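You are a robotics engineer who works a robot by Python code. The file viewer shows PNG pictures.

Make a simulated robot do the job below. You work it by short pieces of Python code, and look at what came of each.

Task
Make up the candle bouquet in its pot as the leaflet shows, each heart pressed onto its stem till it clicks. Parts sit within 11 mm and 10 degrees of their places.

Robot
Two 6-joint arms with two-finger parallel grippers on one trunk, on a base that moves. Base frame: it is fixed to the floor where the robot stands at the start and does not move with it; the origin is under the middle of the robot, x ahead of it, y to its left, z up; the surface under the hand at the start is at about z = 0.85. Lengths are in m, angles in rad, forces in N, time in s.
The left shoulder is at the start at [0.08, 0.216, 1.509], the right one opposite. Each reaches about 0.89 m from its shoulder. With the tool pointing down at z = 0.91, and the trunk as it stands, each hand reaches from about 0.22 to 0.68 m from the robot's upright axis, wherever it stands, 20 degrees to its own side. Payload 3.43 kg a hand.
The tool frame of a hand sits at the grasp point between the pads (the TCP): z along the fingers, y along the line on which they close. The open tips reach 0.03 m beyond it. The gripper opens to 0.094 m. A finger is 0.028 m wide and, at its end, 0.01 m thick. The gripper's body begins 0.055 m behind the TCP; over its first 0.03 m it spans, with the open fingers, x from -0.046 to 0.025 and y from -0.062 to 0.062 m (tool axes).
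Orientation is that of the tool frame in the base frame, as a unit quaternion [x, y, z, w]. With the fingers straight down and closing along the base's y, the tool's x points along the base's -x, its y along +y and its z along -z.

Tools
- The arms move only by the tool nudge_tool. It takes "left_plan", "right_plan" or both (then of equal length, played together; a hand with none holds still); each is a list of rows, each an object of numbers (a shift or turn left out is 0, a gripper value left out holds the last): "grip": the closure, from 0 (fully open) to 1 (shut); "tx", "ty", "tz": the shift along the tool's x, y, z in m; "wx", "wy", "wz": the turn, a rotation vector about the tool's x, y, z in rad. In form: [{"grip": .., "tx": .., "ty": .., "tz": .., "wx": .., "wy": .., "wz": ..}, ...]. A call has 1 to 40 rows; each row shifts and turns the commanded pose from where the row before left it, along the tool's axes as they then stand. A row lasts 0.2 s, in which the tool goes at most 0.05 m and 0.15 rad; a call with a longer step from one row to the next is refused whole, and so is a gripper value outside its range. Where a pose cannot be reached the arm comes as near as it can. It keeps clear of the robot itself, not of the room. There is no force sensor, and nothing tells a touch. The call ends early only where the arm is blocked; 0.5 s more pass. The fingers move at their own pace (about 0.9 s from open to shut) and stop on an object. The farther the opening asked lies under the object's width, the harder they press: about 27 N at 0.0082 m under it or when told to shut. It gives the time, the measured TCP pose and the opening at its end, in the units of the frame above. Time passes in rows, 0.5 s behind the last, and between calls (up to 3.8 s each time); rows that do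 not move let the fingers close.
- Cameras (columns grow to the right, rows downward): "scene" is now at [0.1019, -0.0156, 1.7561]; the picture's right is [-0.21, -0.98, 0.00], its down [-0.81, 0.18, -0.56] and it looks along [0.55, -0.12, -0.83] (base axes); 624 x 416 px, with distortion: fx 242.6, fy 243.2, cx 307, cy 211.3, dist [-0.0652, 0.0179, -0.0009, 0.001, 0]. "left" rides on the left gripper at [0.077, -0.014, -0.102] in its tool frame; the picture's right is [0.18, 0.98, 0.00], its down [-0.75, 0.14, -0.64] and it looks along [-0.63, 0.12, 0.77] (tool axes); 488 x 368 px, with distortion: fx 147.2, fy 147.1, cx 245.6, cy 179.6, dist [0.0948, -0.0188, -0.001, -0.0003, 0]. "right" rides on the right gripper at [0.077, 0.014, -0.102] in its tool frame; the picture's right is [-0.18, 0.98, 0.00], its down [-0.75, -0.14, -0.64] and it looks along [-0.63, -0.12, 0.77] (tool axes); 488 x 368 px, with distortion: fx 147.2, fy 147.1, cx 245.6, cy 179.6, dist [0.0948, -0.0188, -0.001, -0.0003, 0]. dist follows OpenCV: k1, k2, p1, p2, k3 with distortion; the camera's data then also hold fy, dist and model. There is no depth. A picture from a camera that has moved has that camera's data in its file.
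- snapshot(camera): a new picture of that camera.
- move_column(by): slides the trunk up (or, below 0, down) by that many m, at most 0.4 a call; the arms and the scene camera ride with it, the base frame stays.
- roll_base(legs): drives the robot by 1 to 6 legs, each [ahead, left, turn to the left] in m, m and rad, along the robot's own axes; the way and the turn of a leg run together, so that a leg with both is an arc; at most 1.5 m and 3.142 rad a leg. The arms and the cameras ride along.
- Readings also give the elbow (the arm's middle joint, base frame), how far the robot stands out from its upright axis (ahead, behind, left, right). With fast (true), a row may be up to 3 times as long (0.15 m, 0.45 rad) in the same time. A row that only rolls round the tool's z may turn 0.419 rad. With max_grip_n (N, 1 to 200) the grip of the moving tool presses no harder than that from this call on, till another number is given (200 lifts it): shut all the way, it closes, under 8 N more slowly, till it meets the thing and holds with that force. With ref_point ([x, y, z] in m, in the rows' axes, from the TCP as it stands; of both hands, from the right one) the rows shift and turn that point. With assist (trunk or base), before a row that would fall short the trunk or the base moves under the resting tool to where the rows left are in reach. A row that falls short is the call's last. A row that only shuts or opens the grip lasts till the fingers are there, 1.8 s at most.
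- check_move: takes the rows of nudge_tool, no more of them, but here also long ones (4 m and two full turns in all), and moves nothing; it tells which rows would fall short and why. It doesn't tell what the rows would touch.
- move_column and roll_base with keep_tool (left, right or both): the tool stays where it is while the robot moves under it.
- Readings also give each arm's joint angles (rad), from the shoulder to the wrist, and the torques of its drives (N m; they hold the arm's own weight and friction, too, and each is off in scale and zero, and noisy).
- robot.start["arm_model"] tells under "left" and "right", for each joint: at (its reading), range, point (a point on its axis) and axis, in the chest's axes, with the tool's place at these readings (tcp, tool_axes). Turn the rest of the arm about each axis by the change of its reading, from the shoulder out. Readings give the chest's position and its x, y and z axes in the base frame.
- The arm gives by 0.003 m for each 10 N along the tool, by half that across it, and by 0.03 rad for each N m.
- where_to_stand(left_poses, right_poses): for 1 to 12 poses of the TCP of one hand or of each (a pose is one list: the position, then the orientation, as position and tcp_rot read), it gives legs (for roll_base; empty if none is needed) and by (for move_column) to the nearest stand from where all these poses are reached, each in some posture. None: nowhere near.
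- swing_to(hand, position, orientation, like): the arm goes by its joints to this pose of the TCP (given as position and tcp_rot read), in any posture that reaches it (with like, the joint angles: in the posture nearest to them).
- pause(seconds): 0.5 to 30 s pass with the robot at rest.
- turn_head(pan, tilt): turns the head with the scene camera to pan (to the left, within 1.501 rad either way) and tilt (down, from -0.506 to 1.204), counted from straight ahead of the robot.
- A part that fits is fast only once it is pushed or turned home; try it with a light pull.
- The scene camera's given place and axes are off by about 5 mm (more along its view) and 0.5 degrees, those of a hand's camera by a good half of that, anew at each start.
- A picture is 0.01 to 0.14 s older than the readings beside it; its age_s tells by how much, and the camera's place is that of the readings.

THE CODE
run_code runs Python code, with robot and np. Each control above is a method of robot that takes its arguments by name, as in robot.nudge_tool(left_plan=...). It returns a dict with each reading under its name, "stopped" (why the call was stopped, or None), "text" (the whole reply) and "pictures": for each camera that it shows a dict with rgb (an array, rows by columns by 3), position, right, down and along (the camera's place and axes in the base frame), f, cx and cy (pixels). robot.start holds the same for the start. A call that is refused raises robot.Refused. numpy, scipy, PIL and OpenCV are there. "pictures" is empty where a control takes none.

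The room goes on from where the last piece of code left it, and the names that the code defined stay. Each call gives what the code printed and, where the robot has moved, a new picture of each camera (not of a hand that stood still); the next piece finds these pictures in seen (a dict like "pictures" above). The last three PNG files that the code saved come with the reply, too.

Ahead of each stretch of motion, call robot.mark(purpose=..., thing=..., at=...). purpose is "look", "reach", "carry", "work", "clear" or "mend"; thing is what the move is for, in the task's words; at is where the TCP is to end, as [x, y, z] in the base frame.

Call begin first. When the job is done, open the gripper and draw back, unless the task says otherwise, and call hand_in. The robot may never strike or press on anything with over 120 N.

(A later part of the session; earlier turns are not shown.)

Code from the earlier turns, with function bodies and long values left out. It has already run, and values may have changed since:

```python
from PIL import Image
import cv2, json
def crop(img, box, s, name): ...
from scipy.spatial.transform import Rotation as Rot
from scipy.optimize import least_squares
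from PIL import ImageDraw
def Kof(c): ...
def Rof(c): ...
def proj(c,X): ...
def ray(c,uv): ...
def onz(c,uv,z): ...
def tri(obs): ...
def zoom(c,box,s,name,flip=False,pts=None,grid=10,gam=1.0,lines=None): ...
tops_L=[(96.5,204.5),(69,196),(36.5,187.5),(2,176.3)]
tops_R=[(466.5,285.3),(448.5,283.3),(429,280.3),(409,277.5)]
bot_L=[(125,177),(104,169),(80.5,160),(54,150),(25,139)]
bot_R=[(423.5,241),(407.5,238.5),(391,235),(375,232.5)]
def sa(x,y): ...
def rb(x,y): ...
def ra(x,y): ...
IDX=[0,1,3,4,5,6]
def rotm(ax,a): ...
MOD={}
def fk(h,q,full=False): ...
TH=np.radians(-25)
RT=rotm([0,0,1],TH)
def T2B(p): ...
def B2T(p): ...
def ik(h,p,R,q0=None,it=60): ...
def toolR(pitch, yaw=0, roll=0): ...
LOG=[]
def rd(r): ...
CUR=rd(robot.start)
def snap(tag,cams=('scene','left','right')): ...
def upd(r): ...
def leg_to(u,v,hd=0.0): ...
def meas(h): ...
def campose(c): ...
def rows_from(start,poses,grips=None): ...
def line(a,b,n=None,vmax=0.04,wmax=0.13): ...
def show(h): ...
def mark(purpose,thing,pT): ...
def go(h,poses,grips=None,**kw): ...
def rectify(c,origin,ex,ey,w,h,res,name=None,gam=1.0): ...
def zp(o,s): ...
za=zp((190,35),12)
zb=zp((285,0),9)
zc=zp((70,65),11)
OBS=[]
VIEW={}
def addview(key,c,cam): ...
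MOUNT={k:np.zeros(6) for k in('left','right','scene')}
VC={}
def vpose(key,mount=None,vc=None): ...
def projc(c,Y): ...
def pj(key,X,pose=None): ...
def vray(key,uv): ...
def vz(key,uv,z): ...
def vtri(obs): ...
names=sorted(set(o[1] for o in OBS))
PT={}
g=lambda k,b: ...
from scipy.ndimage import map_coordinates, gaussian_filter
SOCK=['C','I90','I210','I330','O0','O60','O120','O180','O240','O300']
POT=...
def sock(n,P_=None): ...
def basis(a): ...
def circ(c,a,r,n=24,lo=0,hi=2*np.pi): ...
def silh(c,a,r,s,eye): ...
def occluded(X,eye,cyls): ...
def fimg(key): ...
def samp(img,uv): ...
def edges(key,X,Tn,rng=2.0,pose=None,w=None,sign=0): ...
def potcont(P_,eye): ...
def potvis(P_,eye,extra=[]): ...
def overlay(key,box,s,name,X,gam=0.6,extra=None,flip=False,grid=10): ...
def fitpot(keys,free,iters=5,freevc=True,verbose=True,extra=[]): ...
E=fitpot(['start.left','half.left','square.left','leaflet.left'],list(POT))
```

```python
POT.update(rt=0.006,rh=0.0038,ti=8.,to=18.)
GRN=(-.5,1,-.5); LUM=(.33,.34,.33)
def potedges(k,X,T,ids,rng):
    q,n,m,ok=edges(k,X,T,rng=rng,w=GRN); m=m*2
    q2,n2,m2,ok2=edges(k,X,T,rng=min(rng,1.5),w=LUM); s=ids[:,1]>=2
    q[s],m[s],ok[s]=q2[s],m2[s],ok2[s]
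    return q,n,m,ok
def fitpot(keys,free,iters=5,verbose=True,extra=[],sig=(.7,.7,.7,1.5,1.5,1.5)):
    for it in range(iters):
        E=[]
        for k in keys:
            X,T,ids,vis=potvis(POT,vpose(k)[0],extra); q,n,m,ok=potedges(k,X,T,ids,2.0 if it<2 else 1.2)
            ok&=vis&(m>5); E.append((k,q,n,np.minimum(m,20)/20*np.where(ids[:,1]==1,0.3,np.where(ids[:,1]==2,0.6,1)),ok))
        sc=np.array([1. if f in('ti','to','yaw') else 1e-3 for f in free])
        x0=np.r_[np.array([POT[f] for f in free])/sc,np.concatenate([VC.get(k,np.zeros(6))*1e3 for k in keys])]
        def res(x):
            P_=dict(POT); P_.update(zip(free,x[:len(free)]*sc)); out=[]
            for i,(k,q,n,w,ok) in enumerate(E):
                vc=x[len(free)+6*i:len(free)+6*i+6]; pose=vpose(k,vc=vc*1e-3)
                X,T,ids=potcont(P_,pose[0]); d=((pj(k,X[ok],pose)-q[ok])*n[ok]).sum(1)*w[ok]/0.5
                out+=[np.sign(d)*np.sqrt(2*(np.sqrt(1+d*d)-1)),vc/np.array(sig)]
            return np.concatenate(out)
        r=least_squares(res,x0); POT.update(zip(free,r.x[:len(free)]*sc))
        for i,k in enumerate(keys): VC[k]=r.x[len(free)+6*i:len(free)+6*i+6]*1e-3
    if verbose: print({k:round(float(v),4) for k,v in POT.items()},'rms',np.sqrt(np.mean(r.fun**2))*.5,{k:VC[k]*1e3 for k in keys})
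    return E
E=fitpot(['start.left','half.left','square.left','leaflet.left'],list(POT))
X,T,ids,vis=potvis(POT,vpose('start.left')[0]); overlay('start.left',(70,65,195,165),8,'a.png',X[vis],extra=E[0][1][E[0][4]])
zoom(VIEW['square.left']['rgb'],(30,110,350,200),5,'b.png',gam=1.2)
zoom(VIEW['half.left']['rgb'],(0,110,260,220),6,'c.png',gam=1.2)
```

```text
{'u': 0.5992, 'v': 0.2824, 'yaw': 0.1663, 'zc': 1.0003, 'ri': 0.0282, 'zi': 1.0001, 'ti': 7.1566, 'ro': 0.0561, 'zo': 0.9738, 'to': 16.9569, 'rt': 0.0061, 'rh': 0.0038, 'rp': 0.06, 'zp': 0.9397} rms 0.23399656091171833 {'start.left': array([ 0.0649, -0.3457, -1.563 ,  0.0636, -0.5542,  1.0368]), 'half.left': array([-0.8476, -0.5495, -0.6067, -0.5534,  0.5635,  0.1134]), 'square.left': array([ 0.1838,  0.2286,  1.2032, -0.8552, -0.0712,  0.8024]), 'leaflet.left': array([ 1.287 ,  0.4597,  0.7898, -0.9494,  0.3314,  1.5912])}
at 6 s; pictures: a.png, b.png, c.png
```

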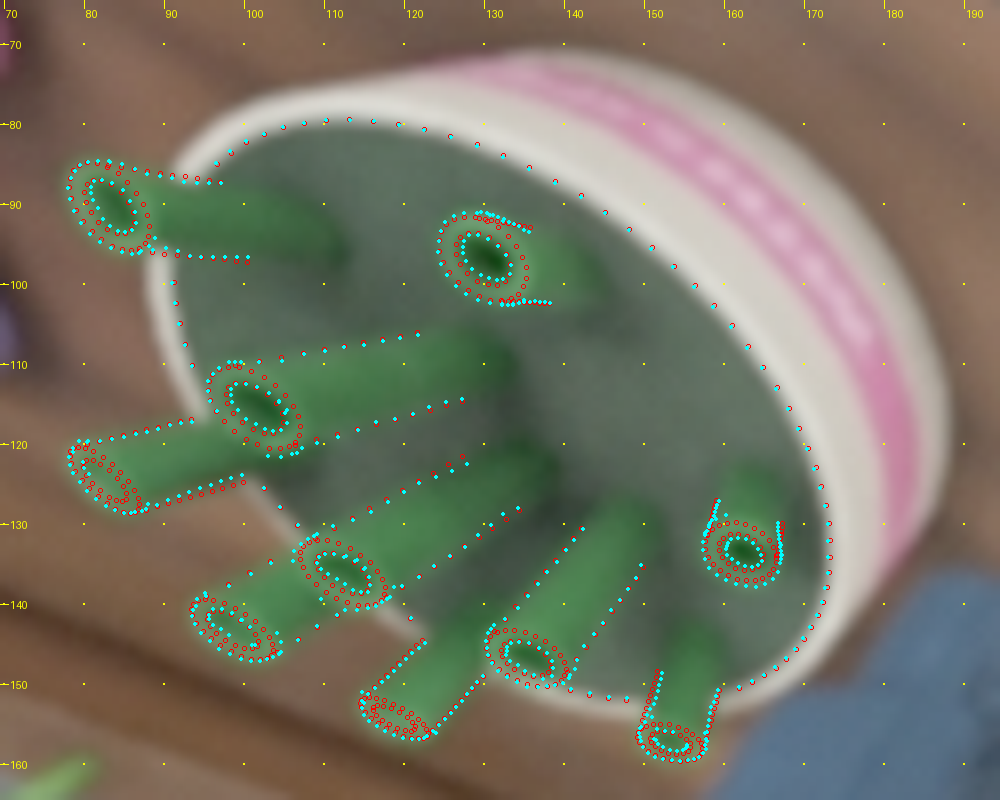

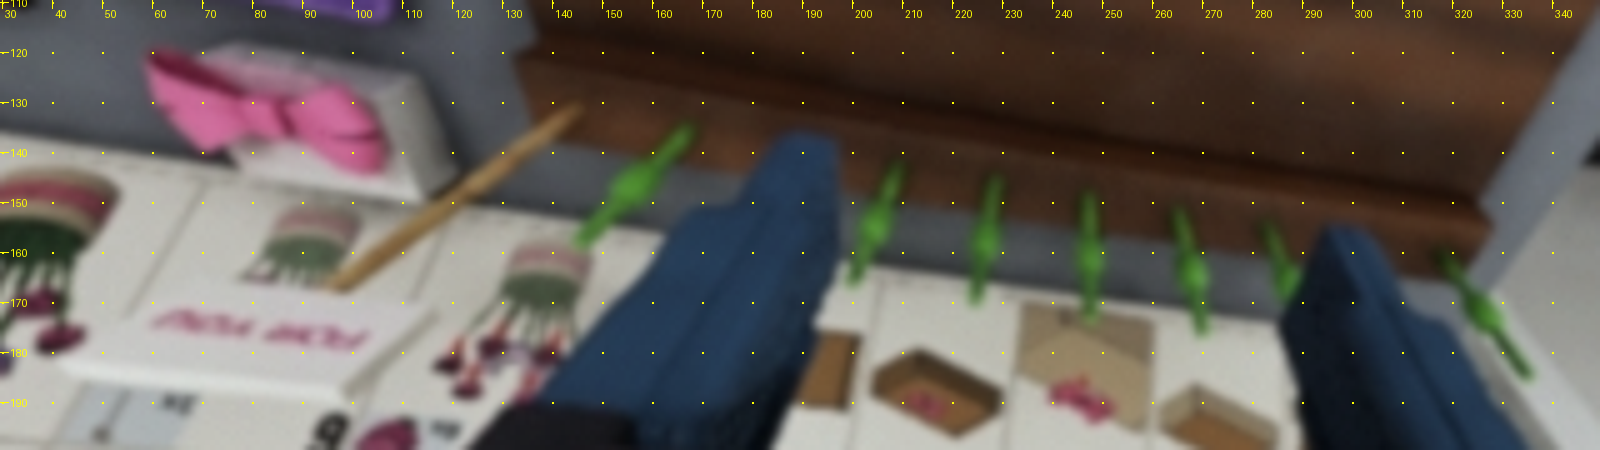

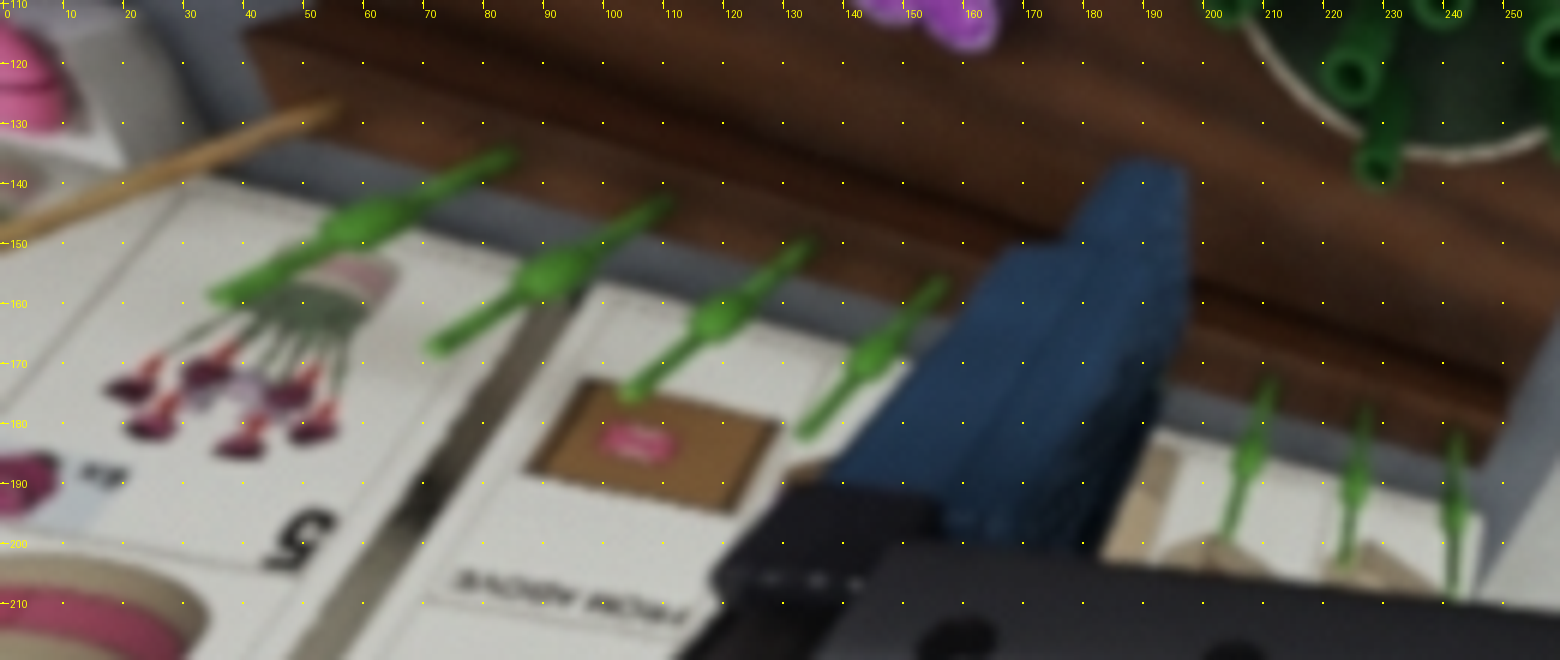

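```python
zq=zp((30,110),5); zh=zp((0,110),6); zr=zp((270,30),5); zl=zp((0,0),6)
SO=[]
for i,(b,m,t) in {8:((688,130),(633,187),(581,242)),6:((898,168),(877,227),(854,281)),5:((997,182),(986,243),(976,298)),4:((1089,197),(1090,258),(1090,319)),3:((1181,211),(1193,273),(1202,331)),0:((1440,255),(1484,313),(1528,375))}.items():
    SO+=[('square.left',i,0,zq(*b)),('square.left',i,1,zq(*m)),('square.left',i,2,zq(*t))]
for i,(b,m,t) in {8:((510,156),(365,224),(217,297)),7:((666,205),(553,272),(436,347)),6:((808,245),(722,315),(630,393)),5:((940,283),(873,355),(804,432)),2:((1272,382),(1250,460),(1228,538)),1:((1366,410),(1356,485),(1346,563))}.items():
    SO+=[('half.left',i,0,zh(*b)),('half.left',i,1,zh(*m)),('half.left',i,2,zh(*t))]
for i,m in enumerate([(884,1170),(795,1152),(704,1140),(612,1126)]):
    SO+=[('start.right',i,0,bot_R[i]),('start.right',i,1,zr(*m)),('start.right',i,2,tops_R[i])]
for i,m in enumerate([(676,1148),(522,1097),(362,1044),(175,982)]):
    SO+=[('start.left',i+2,0,bot_L[i]),('start.left',i+2,1,zl(*m)),('start.left',i+2,2,tops_L[i])]
def stemP(x,i,k): return np.array([x[0]+x[2]*i,x[1]+x[3]*i,x[4+k]])
def res(x): return np.concatenate([pj(key,stemP(x,i,k))[0]-uv for key,i,k,uv in SO])
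r=least_squares(res,[0.805,0.372,0,-0.045,0.89,0.945,0.987]); ST=r.x; print(ST)
for key in set(s[0] for s in SO):
    f=r.fun.reshape(-1,2)[[s[0]==key for s in SO]]; print(key,f.mean(0),f.std(0))
for i in range(9):
    for k in (0,1,2):
        o=[(key,uv) for key,ii,kk,uv in SO if ii==i and kk==k]
        if len(o)>1: print(i,k,vtri(o)[0],end=' ')
    print()
def rect(key,origin,ex,ey,w,h,res,gam=1.0):
    xs=(np.arange(int(round(w/res)))+.5)*res; ys=(np.arange(int(round(h/res)))+.5)*res
    X=np.array(origin)+xs[None,:,None]*np.array(ex)+ys[:,None,None]*np.array(ey)
    uv=pj(key,X.reshape(-1,3)).reshape(len(ys),len(xs),2).astype(np.float32)
    im=cv2.remap(VIEW[key]['rgb'],uv[...,0],uv[...,1],cv2.INTER_CUBIC)
    return (255*(im/255.)**gam).astype(np.uint8)
ims=[rect(k,[0.72,0.19,0.889],[0,-1,0],[-1,0,0],0.24,0.24,0.0003) for k in('square.left','half.left','start.right','square.scene')]
Image.fromarray(np.vstack([np.hstack(ims[:2]),np.hstack(ims[2:])])).save('a.png')
```

```text
[ 0.8002  0.3629  0.0007 -0.0446  0.8957  0.9469  0.9887]
start.right [-0.6692  1.7416] [0.3623 0.3792]
start.left [ 0.3507 -0.5562] [0.5604 0.2775]
half.left [ 0.0936 -0.2708] [0.267  0.5145]
square.left [ 0.1051 -0.5041] [0.5045 0.5611]
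0 0 [0.8021 0.3643 0.8946] 0 1 [0.7994 0.3621 0.9472] 0 2 [0.8002 0.3625 0.9875] 
1 0 [0.8004 0.318  0.8957] 1 1 [0.7989 0.3184 0.9456] 1 2 [0.8004 0.319  0.9877] 
2 0 [0.801  0.2733 0.8957] 2 1 [0.8015 0.2746 0.9466] 2 2 [0.8015 0.2731 0.9889] 
3 0 [0.8008 0.2295 0.8963] 3 1 [0.8014 0.2293 0.9473] 3 2 [0.8016 0.2287 0.9884] 
4 0 [0.8033 0.1848 0.8961] 4 1 [0.8051 0.185  0.9465] 4 2 [0.8042 0.1844 0.9908] 
5 0 [0.8032 0.1406 0.8967] 5 1 [0.8047 0.1403 0.947 ] 5 2 [0.8022 0.1409 0.9906] 
6 0 [0.8049 0.0953 0.8961] 6 1 [0.8054 0.0955 0.9464] 6 2 [0.803  0.0967 0.9901] 

8 0 [0.807  0.0045 0.8926] 8 1 [0.807  0.0041 0.9453] 8 2 [0.8031 0.0081 0.9909]
at 6 s; pictures: a.png
```

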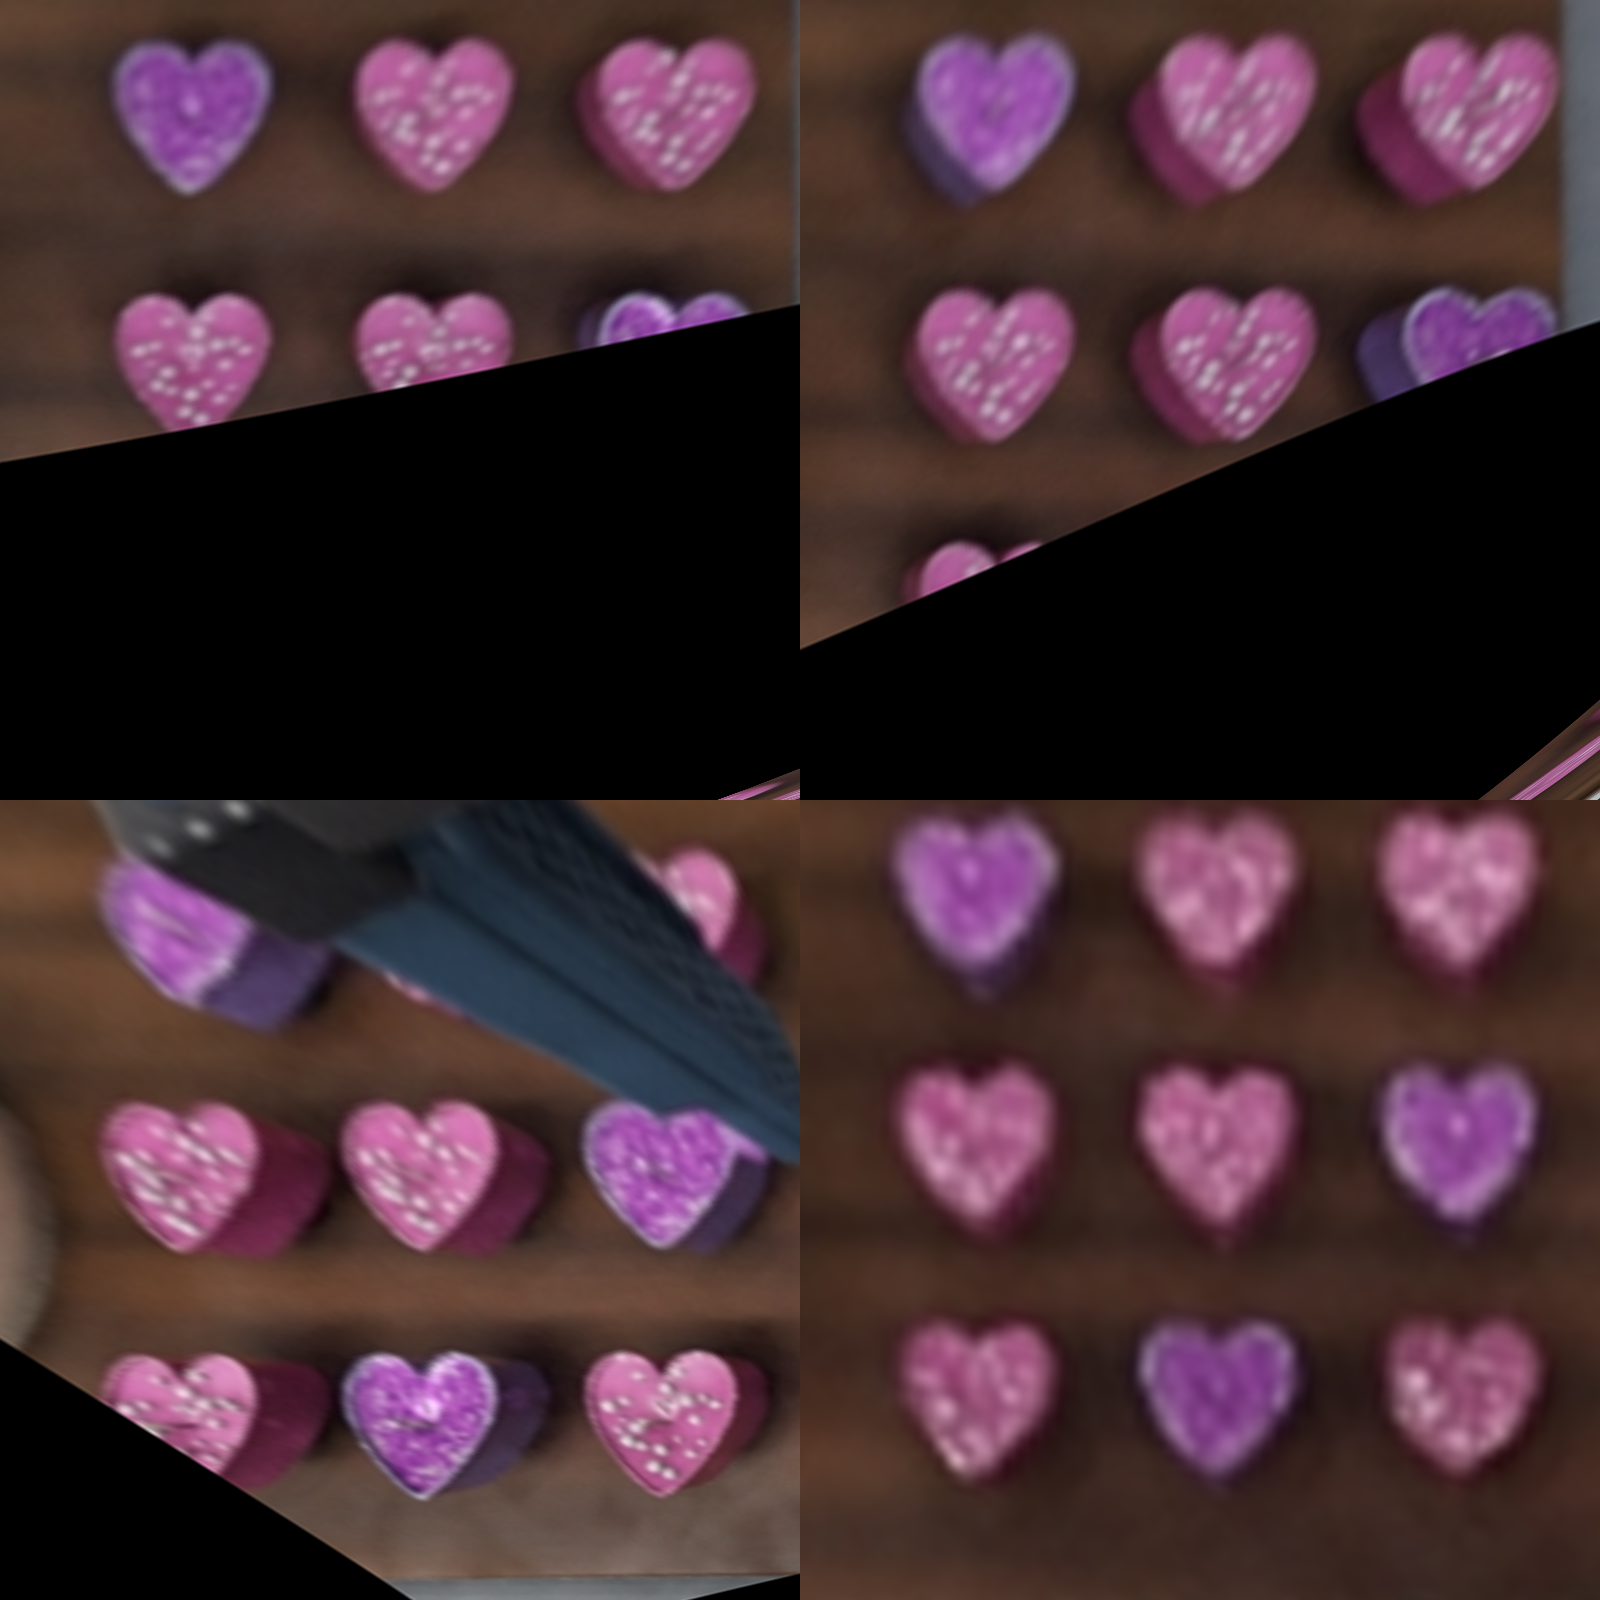

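```python
CAMT={}
for h,sg in(('left',-1),('right',1)):
    Rs=[];
    for t,r_,pp in LOG:
        Rt=Rot.from_quat(r_[h+'_tcp_rot']).as_matrix(); Rs.append(Rt.T@Rof(pp[h]).T)
    CAMT[h]=(np.array([0.077,0.014*sg,-0.102]),Rot.from_matrix(np.array(Rs)).mean().as_matrix())
    print(h,CAMT[h][1].T)
def vtool(key,corr=True):
    # tool pose in the table frame that belongs to this picture
    v=VIEW[key]; pc,Rc=CAMT[v['cam']]
    if corr:
        p,R=vpose(key); m=MOUNT[v['cam']]; R0_=R@cv2.Rodrigues(m[3:])[0].T; p0=p-R0_@m[:3]
    else: p0,R0_=v['p'],v['R']
    Rt=R0_@Rc.T; return p0-Rt@pc,Rt
ims=[]
for k in('half.left','leaflet.right'):
    p,R=vtool(k); im=rect(k,p+R@[0.014,-0.09,-0.06],R[:,1],R[:,2],0.18,0.11,0.000125,gam=0.6)
    im=Image.fromarray(im); d=ImageDraw.Draw(im)
    for y in range(-80,90,10):
        for z in range(-50,50,10):
            a,b=(y+90)*8,(z+60)*8; d.ellipse([a-1,b-1,a+1,b+1],fill=(255,0,0) if y==0 or z==0 else (255,255,0))
    ims.append(np.array(im))
Image.fromarray(ims[0]).save('a.png'); Image.fromarray(ims[1]).save('b.png')
ims=[rect('start.right',[0.565,0.022,0.891],[0,-1,0],[-1,0,0],0.07,0.07,0.0001),rect('square.left',[0.719,0.167,0.891],[0,-1,0],[-1,0,0],0.07,0.07,0.0001)]
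Image.fromarray(np.hstack(ims)).save('c.png')
```

```text
left [[ 0.1832  0.9831 -0.0005]
 [-0.7531  0.14   -0.6428]
 [-0.6318  0.1181  0.766 ]]
right [[-0.1847  0.9828  0.    ]
 [-0.7537 -0.1416 -0.6418]
 [-0.6307 -0.1186  0.7669]]
at 6 s; pictures: a.png, b.png, c.png
```

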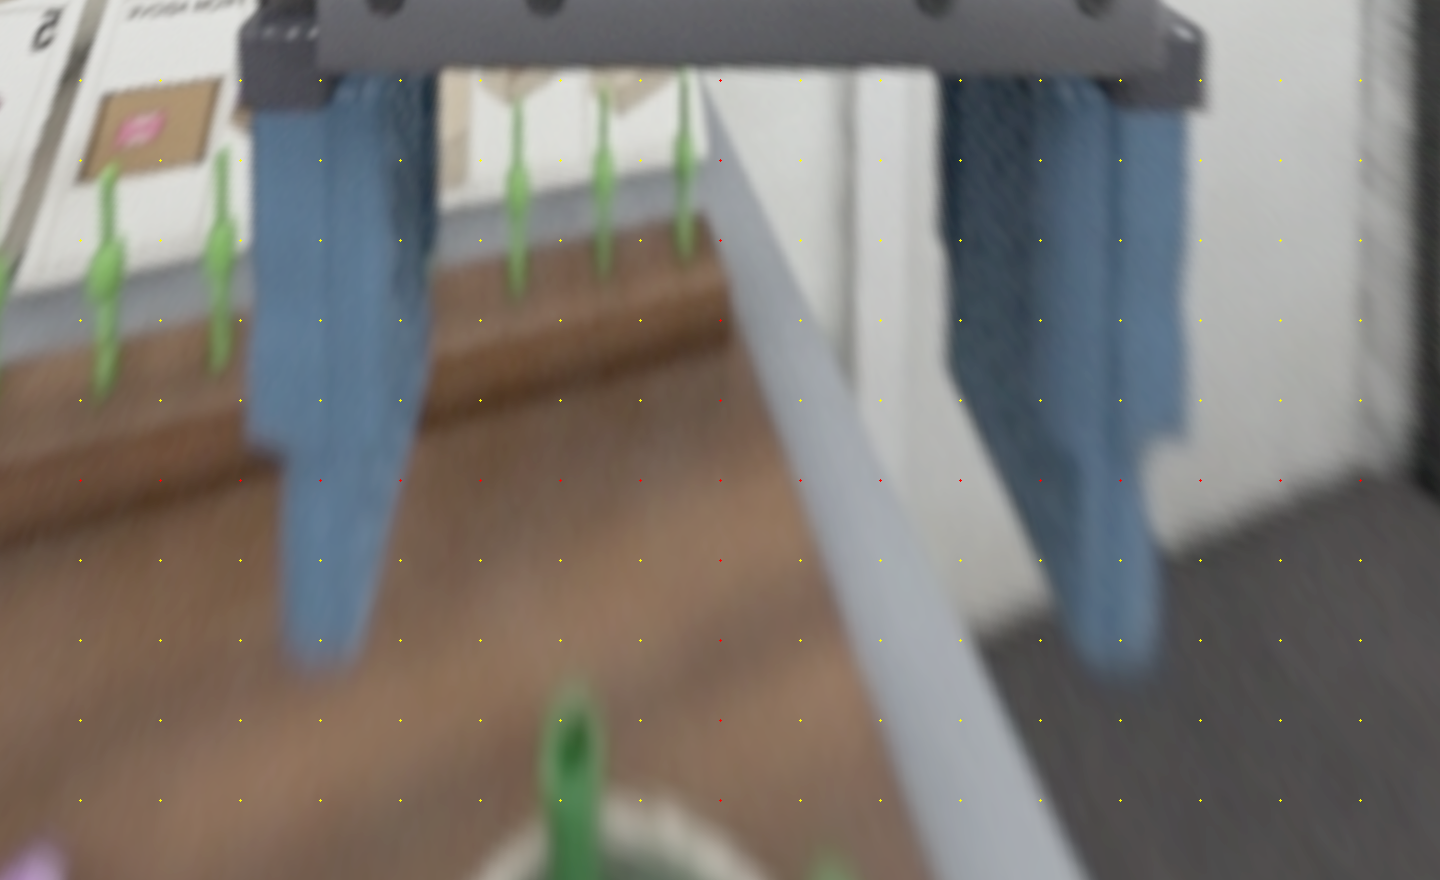

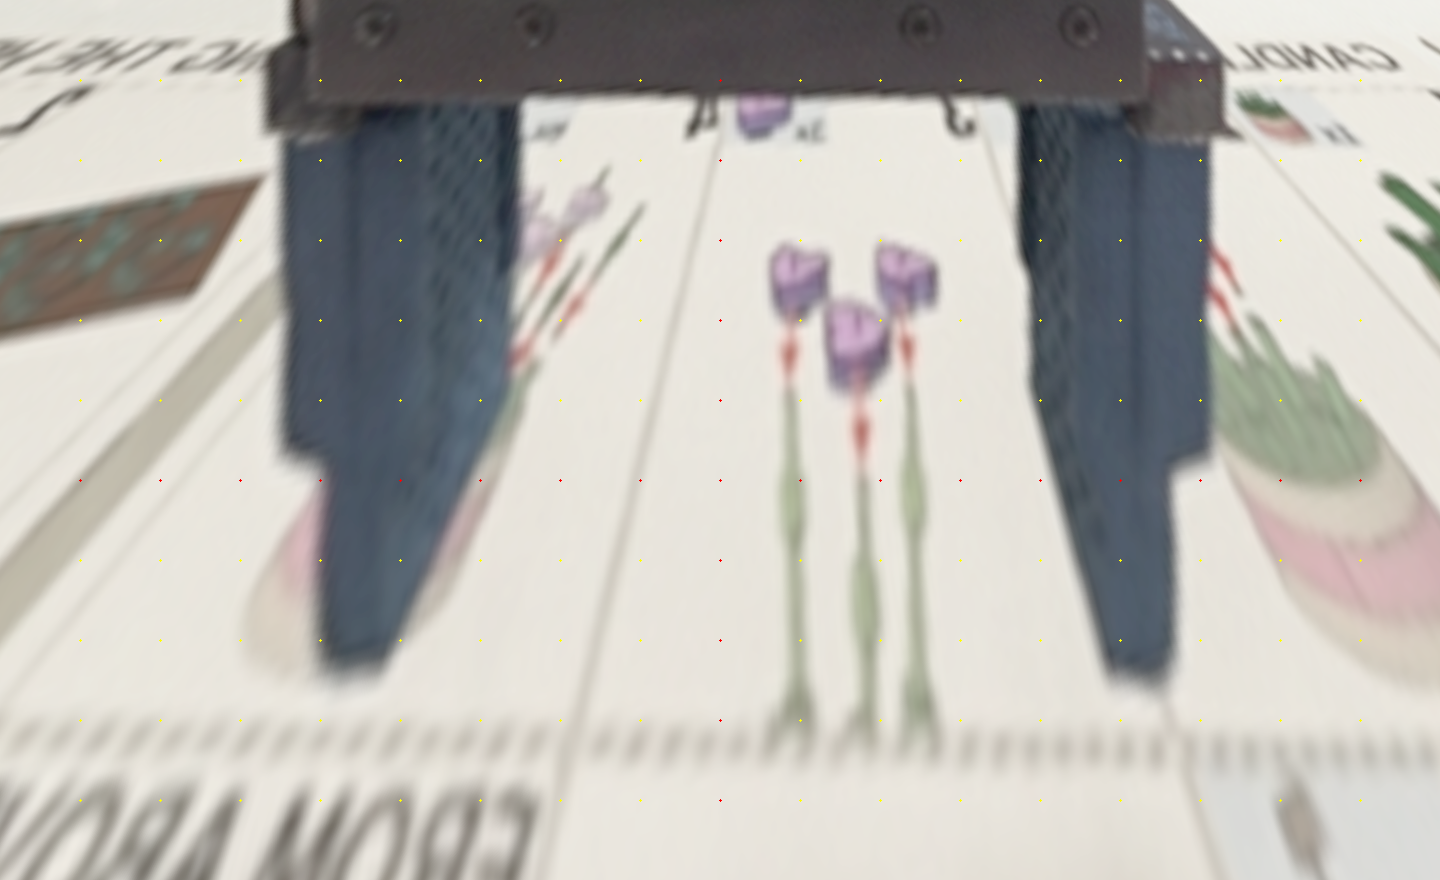

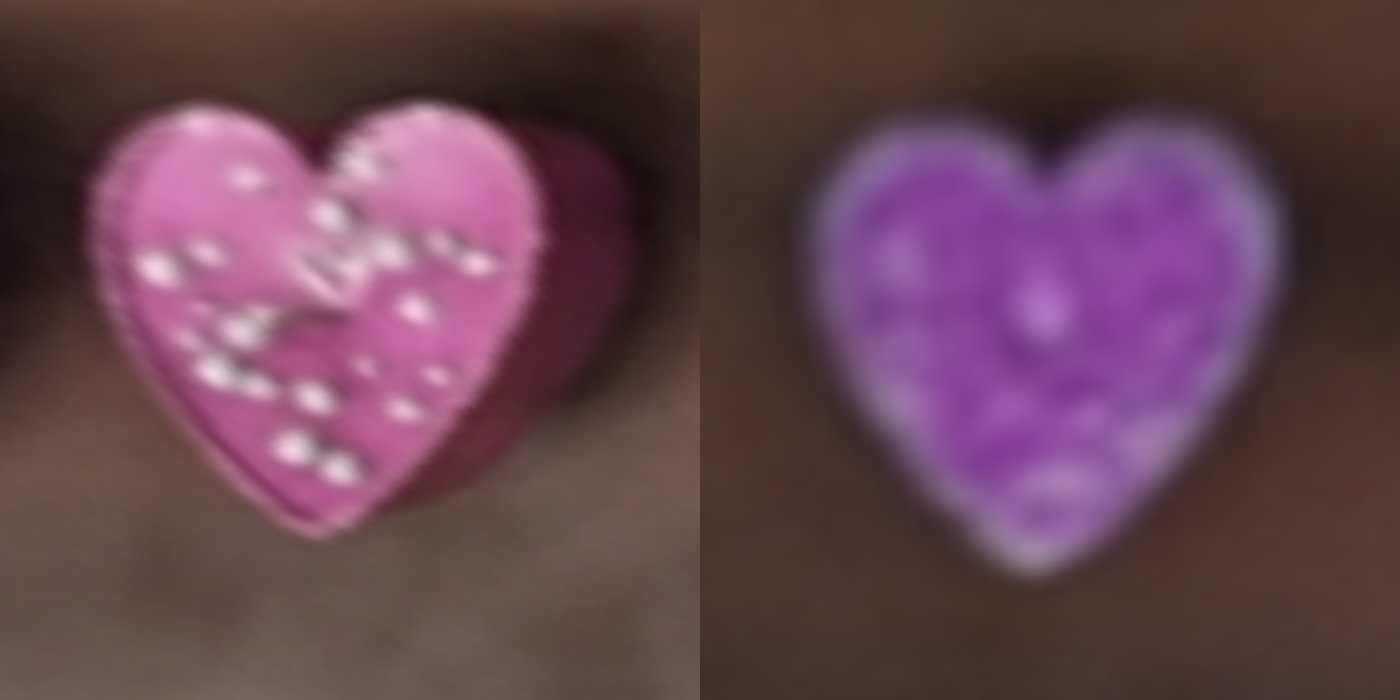

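```python
L1=np.hypot(0.037,0.3622); A1=np.arctan2(0.037,0.3622); L2=np.hypot(0.037,0.3176); A2=-np.arctan2(0.037,0.3176)
D0=np.diag([-1.,1,-1])
def aik(h,p,R,st,dz=0.0):
    # st=(u,v,heading deg) in table frame; returns q(7), elbow, wrist or None
    Rb=rotm([0,0,1],np.radians(st[2])); o=np.array([st[0],st[1],1.5085+dz])
    p=Rb.T@(p-o); R=Rb.T@R; sg=1 if h=='left' else -1
    S=np.array([0.0796,0.2156*sg,0]); W=p-0.205*R[:,2]-S
    az=np.arctan2(W[1],W[0]); r=np.hypot(W[0],W[1]); D=np.hypot(r,W[2])
    c=(D*D-L1*L1-L2*L2)/(2*L1*L2)
    if c>0.995 or c<-0.9: return None
    e=np.arccos(c); b=np.arctan2(r,-W[2])-np.arctan2(L2*np.sin(e),L1+L2*np.cos(e))
    q2=b-A1; q4=e+A1-A2
    Rf=rotm([0,0,1],az)@rotm([0,-1,0],q2+q4); M=Rf.T@R@D0
    # M = Rz(a) Ry(-q6) Rz(c)
    bb=np.arccos(np.clip(M[2,2],-1,1)); a=np.arctan2(M[1,2],M[0,2]); cc=np.arctan2(M[2,1],-M[2,0])
    q=np.array([sg*az,q2,0,q4,sg*a,-bb,sg*cc])
    El=S+L1*np.array([np.sin(b)*np.cos(az),np.sin(b)*np.sin(az),-np.cos(b)])
    return q,Rb@El+o,Rb@(W+S)+o,D
def qmarg(h,s):
    if s is None: return -1
    q=s[0]; m=MOD[h]['rng']; return min(np.minimum(q-m[:,0],m[:,1]-q)[IDX].min(),(0.680-s[3])*10)
def stance():
    c=B2T(CUR['chest position']); ax=CUR['chest axes'][0]
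    return (c[0],c[1],np.degrees(np.arctan2(ax[1],ax[0])-TH))
for h in('left','right'): print(aik(h,*meas(h),stance())[0],CUR[h+'_joint angles'])
# heart outline: x toward the lobes, origin at the hole; half outline in mm
from scipy.interpolate import CubicSpline
HO=np.array([(-22.3,0),(-21.3,3),(-18,7),(-12,12.6),(-5,17.6),(2,21.2),(9,22.9),(14.5,22),(19,18.3),(21.5,13.5),(21.6,9.8),(20,5.2),(17.3,1.8),(14.8,0)])
_t=np.r_[0,np.cumsum(np.linalg.norm(np.diff(HO,axis=0),axis=1))]
_h=CubicSpline(_t,HO)(np.linspace(0,_t[-1],30))*1e-3
HOUT=np.r_[_h,(_h*[1,-1])[-2:0:-1]]
HT=0.019
def heartR(n):
    c,a=sock(n); az=np.radians(float(n[1:])+POT['yaw']); t=np.array([-np.sin(az),np.cos(az),0])  # anticlockwise tangent = toward the lobes
    return np.c_[t,np.cross(a,t),a]
SH=0.123; STOP=0.103; SLEN=0.122
def heartpts(top,R):
    o=np.r_[HOUT[::2],HOUT[::4]*0.5]
    return top+np.r_[np.c_[o,np.zeros(len(o))],np.c_[HOUT[::2],np.full(len(HOUT[::2]),-HT)],np.c_[HOUT[::2],np.full(len(HOUT[::2]),-HT/2)],[[0,0,0.008]]]@R.T
def stempts(c,a,s0=0,s1=STOP,r=0.004):
    b,d=basis(a); s=np.linspace(s0,s1,14)[:,None]
    return np.concatenate([c+a*s+r*e for e in(b,-b,d,-d)])
def potpts():
    X=[stempts(*sock(n),-0.04,0,0.006) for n in SOCK]
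    X+=[circ(np.array([POT['u'],POT['v'],z]),np.array([0,0,1.]),0.064,40)[0] for z in(0.94,0.92,0.90,0.88)]
    return np.concatenate(X)
def boxes(w,h='right'):
    g=w/2; cy=0.014 if h=='right' else -0.014
    return np.array([[-.014,.014,g,g+.010,0,.03],[-.014,.014,-g-.010,-g,0,.03],[-.014,.014,g,g+.015,-.055,0],[-.014,.014,-g-.015,-g,-.055,0],
      [-.046,.025,-.062,.062,-.085,-.055],[-.046,.036,-.066,.066,-.14,-.085],[.03,.10,cy-.035,cy+.035,-.15,-.088],[-.045,.045,-.045,.045,-.25,-.14]])
def clear(p,R,w,X,h='right',detail=False):
    Y=(X-p)@R; Bx=boxes(w,h); c=(Bx[:,0::2]+Bx[:,1::2])/2; e=(Bx[:,1::2]-Bx[:,0::2])/2
    q=np.abs(Y[:,None]-c)-e; d=np.linalg.norm(np.maximum(q,0),axis=2)+np.minimum(q.max(2),0)
    return d.min(0) if detail else d.min()
def seg_clear(a,b,X):
    t=np.clip((X-a)@(b-a)/((b-a)@(b-a)),0,1); return np.linalg.norm(X-a-t[:,None]*(b-a),axis=1).min()
INN=['I90','I210','I330']; OUT=['O0','O60','O120','O180','O240','O300']
def scene(stems,hearts):
    X=[potpts()]+[stempts(*sock(n)) for n in stems]+[heartpts(sock(n)[0]+sock(n)[1]*SH,heartR(n)) for n in hearts]
    return np.concatenate(X)
HG={(i,j):np.array([0.6855-0.076*i,0.132-0.072*j,0.891]) for i in range(3) for j in range(3)}
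PURP=[(0,0),(1,2),(2,1)]
def hgrasp(g,beta,depth=0.018):
    # tool in the heart frame (origin top centre): closing axis turned by g from the width axis; tips go 'depth' below the top
    R=toolR(beta,g); mid=np.array([0,0,-0.009]); return mid-R[:,2]*(0.03-(depth-0.009)),R
import time
t0=time.time()
res_={}
for n in INN+OUT:
    Rh=heartR(n); top=sock(n)[0]+sock(n)[1]*SH
    X=scene([m for m in (INN if n in INN else INN+OUT) if m!=n],[m for m in (INN if n in INN else INN+OUT) if m!=n])
    opts=[]
    for g in(0,90,180,-90):
        row=[]
        for beta in(-40,-30,-20,-10,0,10,20,30,40):
            pg,Rg=hgrasp(g,beta); c=clear(top+Rh@pg,Rh@Rg,0.056,X); row.append(round(c*1e3))
        if n in('I90','O0','O60'): print(n,g,row)
```

```text
[-0.0493  0.5705  0.      1.4182  0.0021 -1.9881  0.0502] [-0.051, 0.565, 0.0, 1.426, 0.0, -1.991, 0.051]
[ 0.1185  0.6465  0.      0.621   0.4521 -0.2489 -0.5009] [0.119, 0.63, 0.0, 0.653, 0.429, -0.262, -0.478]
I90 0 [9, 8, 8, 9, 9, 10, 9, 6, 2]
I90 90 [13, 17, 21, 24, 22, 22, 22, 21, 22]
I90 180 [2, 6, 9, 10, 9, 9, 8, 8, 9]
I90 -90 [22, 21, 22, 22, 22, 24, 21, 17, 13]
O0 0 [-1, -1, -2, -3, -4, -5, -7, -7, -7]
O0 90 [0, 5, 12, 17, 19, 20, 20, 19, 18]
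O0 180 [-7, -7, -7, -5, -4, -3, -2, -1, -1]
O0 -90 [18, 19, 20, 20, 19, 17, 12, 5, 0]
O60 0 [-1, -1, 0, 2, 3, 3, 4, 4, 4]
O60 90 [3, 11, 18, 24, 24, 23, 24, 24, 24]
O60 180 [4, 4, 4, 3, 3, 2, 0, -1, -1]
O60 -90 [24, 24, 24, 23, 24, 24, 18, 11, 3]
at 6 s; pictures: none, as the robot has not moved
```

```python
def rackpts(skip=()):
    X=[]
    for i in range(9):
        if i in skip: continue
        X.append(stempts(stemP(ST,i,0),np.array([0,0,1.]),0,0.093,0.005))
    c=stemP(ST,9,0); X.append(stempts(c,np.array([0,0,1.]),0,0.13,0.003))
    X.append(np.array([c+[0,y,z] for y in np.linspace(-.03,.03,7) for z in np.linspace(0.13,0.17,5)]))
    return np.concatenate(X)
# heart options: (g,beta) with clearance at the place
HOPT={}
for n in INN+OUT:
    Rh=heartR(n); top=sock(n)[0]+sock(n)[1]*SH
    X=scene([m for m in (INN if n in INN else INN+OUT) if m!=n],[m for m in (INN if n in INN else INN+OUT) if m!=n])
    HOPT[n]=[]
    for g in(90,-90):
        for beta in(-30,-20,-10,0,10,20,30):
            pg,Rg=hgrasp(g,beta); c=clear(top+Rh@pg,Rh@Rg,0.056,X)
            if c>0.011: HOPT[n].append((g,beta,c,top+Rh@pg,Rh@Rg,Rh[:,2]))
def hbest(n,st,h='right',bmax=30):
    best=(-9,)
    for g,beta,c,p,R,a in HOPT[n]:
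        if abs(beta)>bmax: continue
        m=min(qmarg(h,aik(h,p+a*s,R,st)) for s in(-0.006,0.04))
        if m>best[0]: best=(round(m,2),g,beta)
    return best
out=[]
for u in(0.0,0.03,0.06,0.08,0.10):
    for v in np.arange(0.0,0.5,0.04):
        st=(u,v,0); b=[hbest(n,st) for n in INN+OUT]; out.append((min(x[0] for x in b),st,b))
out.sort(key=lambda x:-x[0])
for o in out[:12]: print(o[0],np.array(o[1]),[(float(x[0]),)+x[1:] for x in o[2]])
```

```text
0.09 [0.   0.28 0.  ] [(0.11, 90, -30), (0.4, 90, 30), (0.17, -90, 30), (0.14, 90, -20), (0.22, 90, -20), (0.09, -90, -30), (0.48, 90, 30), (0.41, -90, -30), (0.09, 90, 10)]
0.09 [0.1  0.12 0.  ] [(0.19, -90, 30), (0.39, 90, 30), (0.09, -90, 30), (0.24, 90, -20), (0.1, -90, 20), (0.11, 90, -20), (0.37, 90, 30), (0.44, 90, 30), (0.11, 90, 30)]
0.07 [0.03 0.2  0.  ] [(0.17, 90, -30), (0.41, 90, 30), (0.16, 90, -30), (0.09, 90, -20), (0.07, -90, 20), (0.12, 90, 20), (0.49, 90, 30), (0.51, -90, -30), (0.11, 90, 20)]
0.07 [0.06 0.16 0.  ] [(0.18, -90, 30), (0.4, 90, 30), (0.13, -90, 30), (0.14, -90, 20), (0.07, -90, 20), (0.11, 90, 10), (0.43, -90, -30), (0.51, 90, 30), (0.11, -90, -30)]
0.07 [0.08 0.16 0.  ] [(0.16, 90, -30), (0.39, 90, 30), (0.09, 90, -30), (0.27, 90, -20), (0.22, -90, 20), (0.08, 90, 20), (0.4, -90, -30), (0.45, -90, -30), (0.07, -90, -30)]
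0.06 [0.   0.32 0.  ] [(0.06, -90, 30), (0.37, 90, 30), (0.16, 90, -30), (0.26, -90, 20), (0.23, -90, 20), (0.07, 90, 30), (0.4, 90, 30), (0.35, -90, -30), (0.06, -90, 20)]
0.05 [0.03 0.24 0.  ] [(0.11, -90, 30), (0.39, 90, 30), (0.13, -90, 30), (0.25, -90, 20), (0.28, -90, 20), (0.07, 90, 30), (0.5, 90, 30), (0.45, -90, -30), (0.05, -90, -20)]
0.05 [0.06 0.2  0.  ] [(0.12, -90, 30), (0.39, 90, 30), (0.1, 90, -30), (0.26, 90, -20), (0.28, -90, 20), (0.06, -90, -30), (0.44, -90, -30), (0.48, 90, 30), (0.05, -90, -30)]
0.03 [0.03 0.28 0.  ] [(0.06, 90, -30), (0.37, 90, 30), (0.11, -90, 30), (0.24, -90, 20), (0.2, -90, 20), (0.03, 90, 30), (0.41, -90, -30), (0.39, -90, -30), (0.04, -90, -30)]
0.03 [0.1  0.16 0.  ] [(0.13, 90, -30), (0.37, 90, 30), (0.05, -90, 30), (0.2, -90, 20), (0.25, -90, 20), (0.03, -90, -20), (0.37, 90, 30), (0.4, 90, 30), (0.04, 90, 30)]
0.02 [0.   0.36 0.  ] [(0.02, 90, -30), (0.35, 90, 30), (0.15, -90, 30), (0.26, -90, 20), (0.18, 90, -20), (0.06, -90, -30), (0.36, 90, 20), (0.3, 90, 30), (0.05, -90, 20)]
0.01 [0.03 0.32 0.  ] [(0.01, -90, 30), (0.35, 90, 30), (0.1, -90, 30), (0.19, -90, 20), (0.14, -90, 20), (0.01, 90, 30), (0.35, 90, 20), (0.33, -90, -30), (0.01, 90, 30)]
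at 6 s; pictures: none, as the robot has not moved
```

```python
def sockR(n):
    c,a=sock(n); x=np.array([1.,0,0]); x=x-a*(x@a); x/=np.linalg.norm(x); return np.c_[x,np.cross(a,x),a]
def sgrasp(d,alpha,phi,zg=0.016):
    # tool in the stem frame (origin at the stem's top, z up the stem); d = grip depth under the top
    R=toolR(alpha,phi); return np.array([0,0,-d])-R[:,2]*zg,R
SOPT={}
for n in INN+OUT:
    Rs=sockR(n); c,a=sock(n); top=c+a*STOP
    X=scene([m for m in (INN if n in INN else INN+OUT) if m!=n],[] if n in INN else INN)
    SOPT[n]=[]
    for d in(0.042,0.015):
        for alpha in(-20,0,10,20,30,40,50,60,75):
            for phi in range(-180,180,15):
                pg,Rg=sgrasp(d,alpha,phi); cl=min(clear(top+Rs@pg+a*s,Rs@Rg,0.022,X) for s in(0,0.02,0.04))
                if cl>0.009: SOPT[n].append((d,alpha,phi,cl,top+Rs@pg,Rs@Rg,a))
def sbest(n,st,h,d_,al):
    best=(-9,)
    for d,alpha,phi,c,p,R,a in SOPT[n]:
        if d!=d_ or alpha!=al: continue
        m=min(qmarg(h,aik(h,p+a*s,R,st)) for s in(-0.003,0.035))
        if m>best[0]: best=(round(float(m),2),phi,round(c*1e3))
    return best
for st in[(0.10,0.33,0),(0.10,0.22,0),(0.10,0.12,0)]:
    print(st)
    for d in(0.042,0.015):
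        for al in(0,20,30,40,60):
            print(' ',d,al,[sbest(n,st,'right',d,al) for n in INN+OUT])
    for al in(20,30,40,60):
        row=[]
        for i in range(9):
            top=stemP(ST,i,2); b=-9
            for phi in range(-30,31,10):
                pg,Rg=sgrasp(0.042,al,phi); b=max(b,min(qmarg('right',aik('right',top+pg+[0,0,s],Rg,st)) for s in(0,0.04)))
            row.append(round(float(b),2))
        print('   pick',al,row)
```

```text
(0.1, 0.33, 0)
  0.042 0 [(-0.12, -180, 30), (-0.06, -180, 30), (-0.12, -180, 31), (0.01, 15, 12), (-0.02, 60, 17), (-0.03, 135, 12), (0.15, 165, 20), (0.1, -105, 11), (-0.05, -60, 16)]
  0.042 20 [(0.15, 30, 25), (0.31, 30, 32), (0.14, 15, 29), (-1.0, -180, 16), (-1.0, -165, 18), (0.18, -15, 15), (0.39, -15, 26), (0.43, 45, 9), (0.14, 60, 10)]
  0.042 30 [(0.34, 30, 14), (0.4, -15, 34), (0.31, 15, 16), (-1.0, -180, 22), (-1.0, -180, 17), (0.45, 15, 11), (0.43, -15, 26), (0.47, 60, 22), (0.32, 45, 13)]
  0.042 40 [(0.52, 15, 11), (0.43, 60, 31), (0.44, 45, 10), (-1.0, -180, 22), (-1.0, -180, 17), (0.59, 15, 9), (0.49, -15, 26), (0.56, 60, 22), (0.56, 30, 9)]
  0.042 60 [(0.63, -15, 30), (0.55, 60, 32), (0.6, 60, 20), (-1.0, -180, 21), (-1.0, -180, 17), (0.76, 0, 17), (0.7, -15, 28), (0.66, 45, 18), (0.54, 60, 19)]
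  0.015 0 [(-0.19, -180, 36), (-0.15, 165, 38), (-0.19, 165, 37), (-0.04, -180, 17), (-0.07, -180, 15), (-0.1, -180, 11), (0.06, 165, 29), (0.01, -135, 11), (-0.11, -180, 15)]
  0.015 20 [(0.07, 30, 39), (0.22, 15, 35), (0.06, 15, 39), (0.01, 135, 10), (0.03, -30, 10), (0.2, 30, 10), (0.32, -15, 26), (0.35, 45, 10), (0.14, 15, 14)]
  0.015 30 [(0.26, 30, 33), (0.31, -15, 39), (0.23, 15, 38), (0.03, 120, 10), (0.05, -45, 13), (0.39, 30, 11), (0.35, -15, 25), (0.39, 60, 12), (0.3, 30, 17)]
  0.015 40 [(0.46, 15, 27), (0.36, 60, 36), (0.44, 15, 30), (-1.0, -180, 12), (0.11, -45, 14), (0.46, 30, 11), (0.41, -15, 25), (0.49, 60, 12), (0.48, 30, 15)]
  0.015 60 [(0.58, -15, 35), (0.49, -30, 39), (0.56, 45, 21), (-1.0, -180, 14), (0.21, -45, 16), (0.69, 0, 9), (0.6, -15, 26), (0.6, 60, 14), (0.7, 45, 15)]
   pick 20 [-1.0, 0.02, 0.12, 0.2, 0.24, 0.27, 0.26, 0.23, 0.18]
   pick 30 [0.1, 0.22, 0.32, 0.39, 0.44, 0.46, 0.46, 0.43, 0.38]
   pick 40 [0.23, 0.35, 0.44, 0.51, 0.56, 0.58, 0.58, 0.54, 0.5]
   pick 60 [0.23, 0.34, 0.42, 0.49, 0.52, 0.54, 0.54, 0.51, 0.47]
(0.1, 0.22, 0)
  0.042 0 [(-0.02, -180, 30), (-0.0, -180, 30), (-0.03, 165, 32), (0.02, 30, 12), (-1.0, 15, 10), (0.05, 135, 12), (0.15, -180, 17), (0.17, -105, 11), (0.05, -105, 11)]
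  0.042 20 [(0.21, 30, 25), (0.34, 30, 32), (0.21, 30, 26), (-1.0, -180, 16), (-1.0, -165, 18), (0.2, -15, 15), (0.5, 15, 15), (0.51, 60, 16), (0.27, 60, 10)]
  0.042 30 [(0.37, 30, 14), (0.5, 15, 29), (0.38, 30, 14), (-1.0, -180, 22), (-1.0, -180, 17), (0.42, 15, 11), (0.57, 0, 23), (0.55, 75, 25), (0.46, 45, 13)]
  0.042 40 [(0.52, 15, 11), (0.54, 0, 31), (0.56, 45, 10), (-1.0, -180, 22), (-1.0, -180, 17), (0.59, 15, 9), (0.64, 0, 22), (0.64, 75, 25), (0.7, 30, 9)]
  0.042 60 [(0.73, 0, 20), (0.68, 75, 33), (0.79, 60, 20), (-1.0, -180, 21), (-1.0, -180, 17), (0.72, 0, 17), (0.72, 15, 19), (0.74, 60, 21), (0.8, 60, 19)]
  0.015 0 [(-0.09, 165, 38), (-0.09, 165, 38), (-0.09, -180, 37), (0.05, 165, 11), (-0.01, -180, 15), (-0.02, 165, 17), (0.07, -180, 26), (0.08, 120, 12), (-0.02, -180, 15)]
  0.015 20 [(0.14, 30, 39), (0.25, 30, 38), (0.14, 30, 39), (-1.0, -180, 14), (0.17, -30, 10), (0.22, 45, 9), (0.43, 30, 16), (0.42, 60, 14), (0.24, 30, 18)]
  0.015 30 [(0.3, 30, 33), (0.43, 15, 35), (0.31, 30, 33), (-1.0, -180, 12), (-1.0, -180, 15), (0.39, 30, 11), (0.5, 0, 21), (0.47, 75, 16), (0.42, 30, 17)]
  0.015 40 [(0.49, 30, 26), (0.47, 0, 36), (0.5, 30, 27), (-1.0, -180, 12), (-1.0, -180, 15), (0.58, 30, 11), (0.56, 0, 21), (0.56, 75, 16), (0.62, 30, 15)]
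  0.015 60 [(0.68, 0, 30), (0.6, 75, 39), (0.73, 60, 30), (-1.0, -180, 14), (-1.0, -180, 17), (0.7, 30, 10), (0.68, 0, 22), (0.69, 75, 18), (0.75, 45, 15)]
   pick 20 [-1.0, -1.0, -1.0, -1.0, 0.06, 0.15, 0.21, 0.24, 0.25]
   pick 30 [-1.0, -1.0, 0.02, 0.16, 0.26, 0.35, 0.41, 0.44, 0.45]
   pick 40 [-1.0, 0.01, 0.16, 0.29, 0.39, 0.47, 0.53, 0.56, 0.57]
   pick 60 [-1.0, 0.03, 0.16, 0.28, 0.37, 0.45, 0.5, 0.52, 0.53]
(0.1, 0.12, 0)
  0.042 0 [(0.16, 165, 32), (0.09, -180, 30), (0.12, 165, 32), (-1.0, 15, 12), (-1.0, 15, 10), (0.16, 135, 12), (0.2, -180, 17), (0.24, -90, 12), (0.17, -60, 16)]
  0.042 20 [(0.31, 45, 29), (0.39, 45, 30), (0.32, 45, 23), (-1.0, -180, 16), (-1.0, -165, 18), (0.27, -15, 15), (0.48, 15, 15), (0.62, 45, 9), (0.4, 60, 10)]
  0.042 30 [(0.45, 45, 16), (0.6, 45, 29), (0.47, 45, 15), (-1.0, -180, 22), (-1.0, -180, 17), (0.48, 15, 11), (0.72, 30, 16), (0.68, 75, 25), (0.59, 45, 13)]
  0.042 40 [(0.55, 15, 11), (0.7, 15, 30), (0.66, 45, 10), (-1.0, -180, 22), (-1.0, -180, 17), (0.61, 15, 9), (0.73, 30, 16), (0.72, 75, 25), (0.8, 30, 9)]
  0.042 60 [(0.7, 0, 20), (0.78, 0, 32), (0.9, 60, 20), (-1.0, -180, 21), (-1.0, -180, 17), (0.43, 0, 17), (0.77, 30, 18), (0.89, 75, 23), (1.03, 60, 19)]
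  0.015 0 [(0.1, -180, 36), (0.01, 165, 38), (0.06, -180, 37), (-1.0, -180, 17), (-1.0, -180, 15), (0.18, -180, 11), (0.12, 165, 29), (0.16, -120, 17), (0.1, 165, 14)]
  0.015 20 [(0.25, 30, 39), (0.31, 45, 35), (0.25, 45, 35), (-1.0, -180, 14), (-1.0, -180, 16), (0.32, 45, 9), (0.47, 45, 17), (0.54, 45, 10), (0.35, 30, 18)]
  0.015 30 [(0.39, 45, 38), (0.51, 45, 35), (0.4, 45, 31), (-1.0, -180, 12), (-1.0, -180, 15), (0.45, 30, 11), (0.65, 30, 15), (0.6, 75, 16), (0.52, 30, 17)]
  0.015 40 [(0.56, 45, 30), (0.63, 15, 35), (0.58, 45, 27), (-1.0, -180, 12), (-1.0, -180, 15), (0.61, 30, 11), (0.7, 15, 17), (0.63, 75, 16), (0.72, 30, 15)]
  0.015 60 [(0.84, 30, 11), (0.74, 0, 38), (0.84, 60, 30), (-1.0, -180, 14), (-1.0, -180, 17), (0.76, 30, 10), (0.75, 30, 17), (0.79, 75, 18), (0.96, 60, 17)]
   pick 20 [-1.0, -1.0, -1.0, -1.0, -1.0, -1.0, 0.02, 0.12, 0.18]
   pick 30 [-1.0, -1.0, -1.0, -1.0, -0.03, 0.11, 0.23, 0.32, 0.38]
   pick 40 [-1.0, -1.0, -1.0, -1.0, 0.11, 0.25, 0.35, 0.44, 0.5]
   pick 60 [-1.0, -1.0, -1.0, -0.02, 0.12, 0.24, 0.34, 0.42, 0.48]
at 6 s; pictures: none, as the robot has not moved
```

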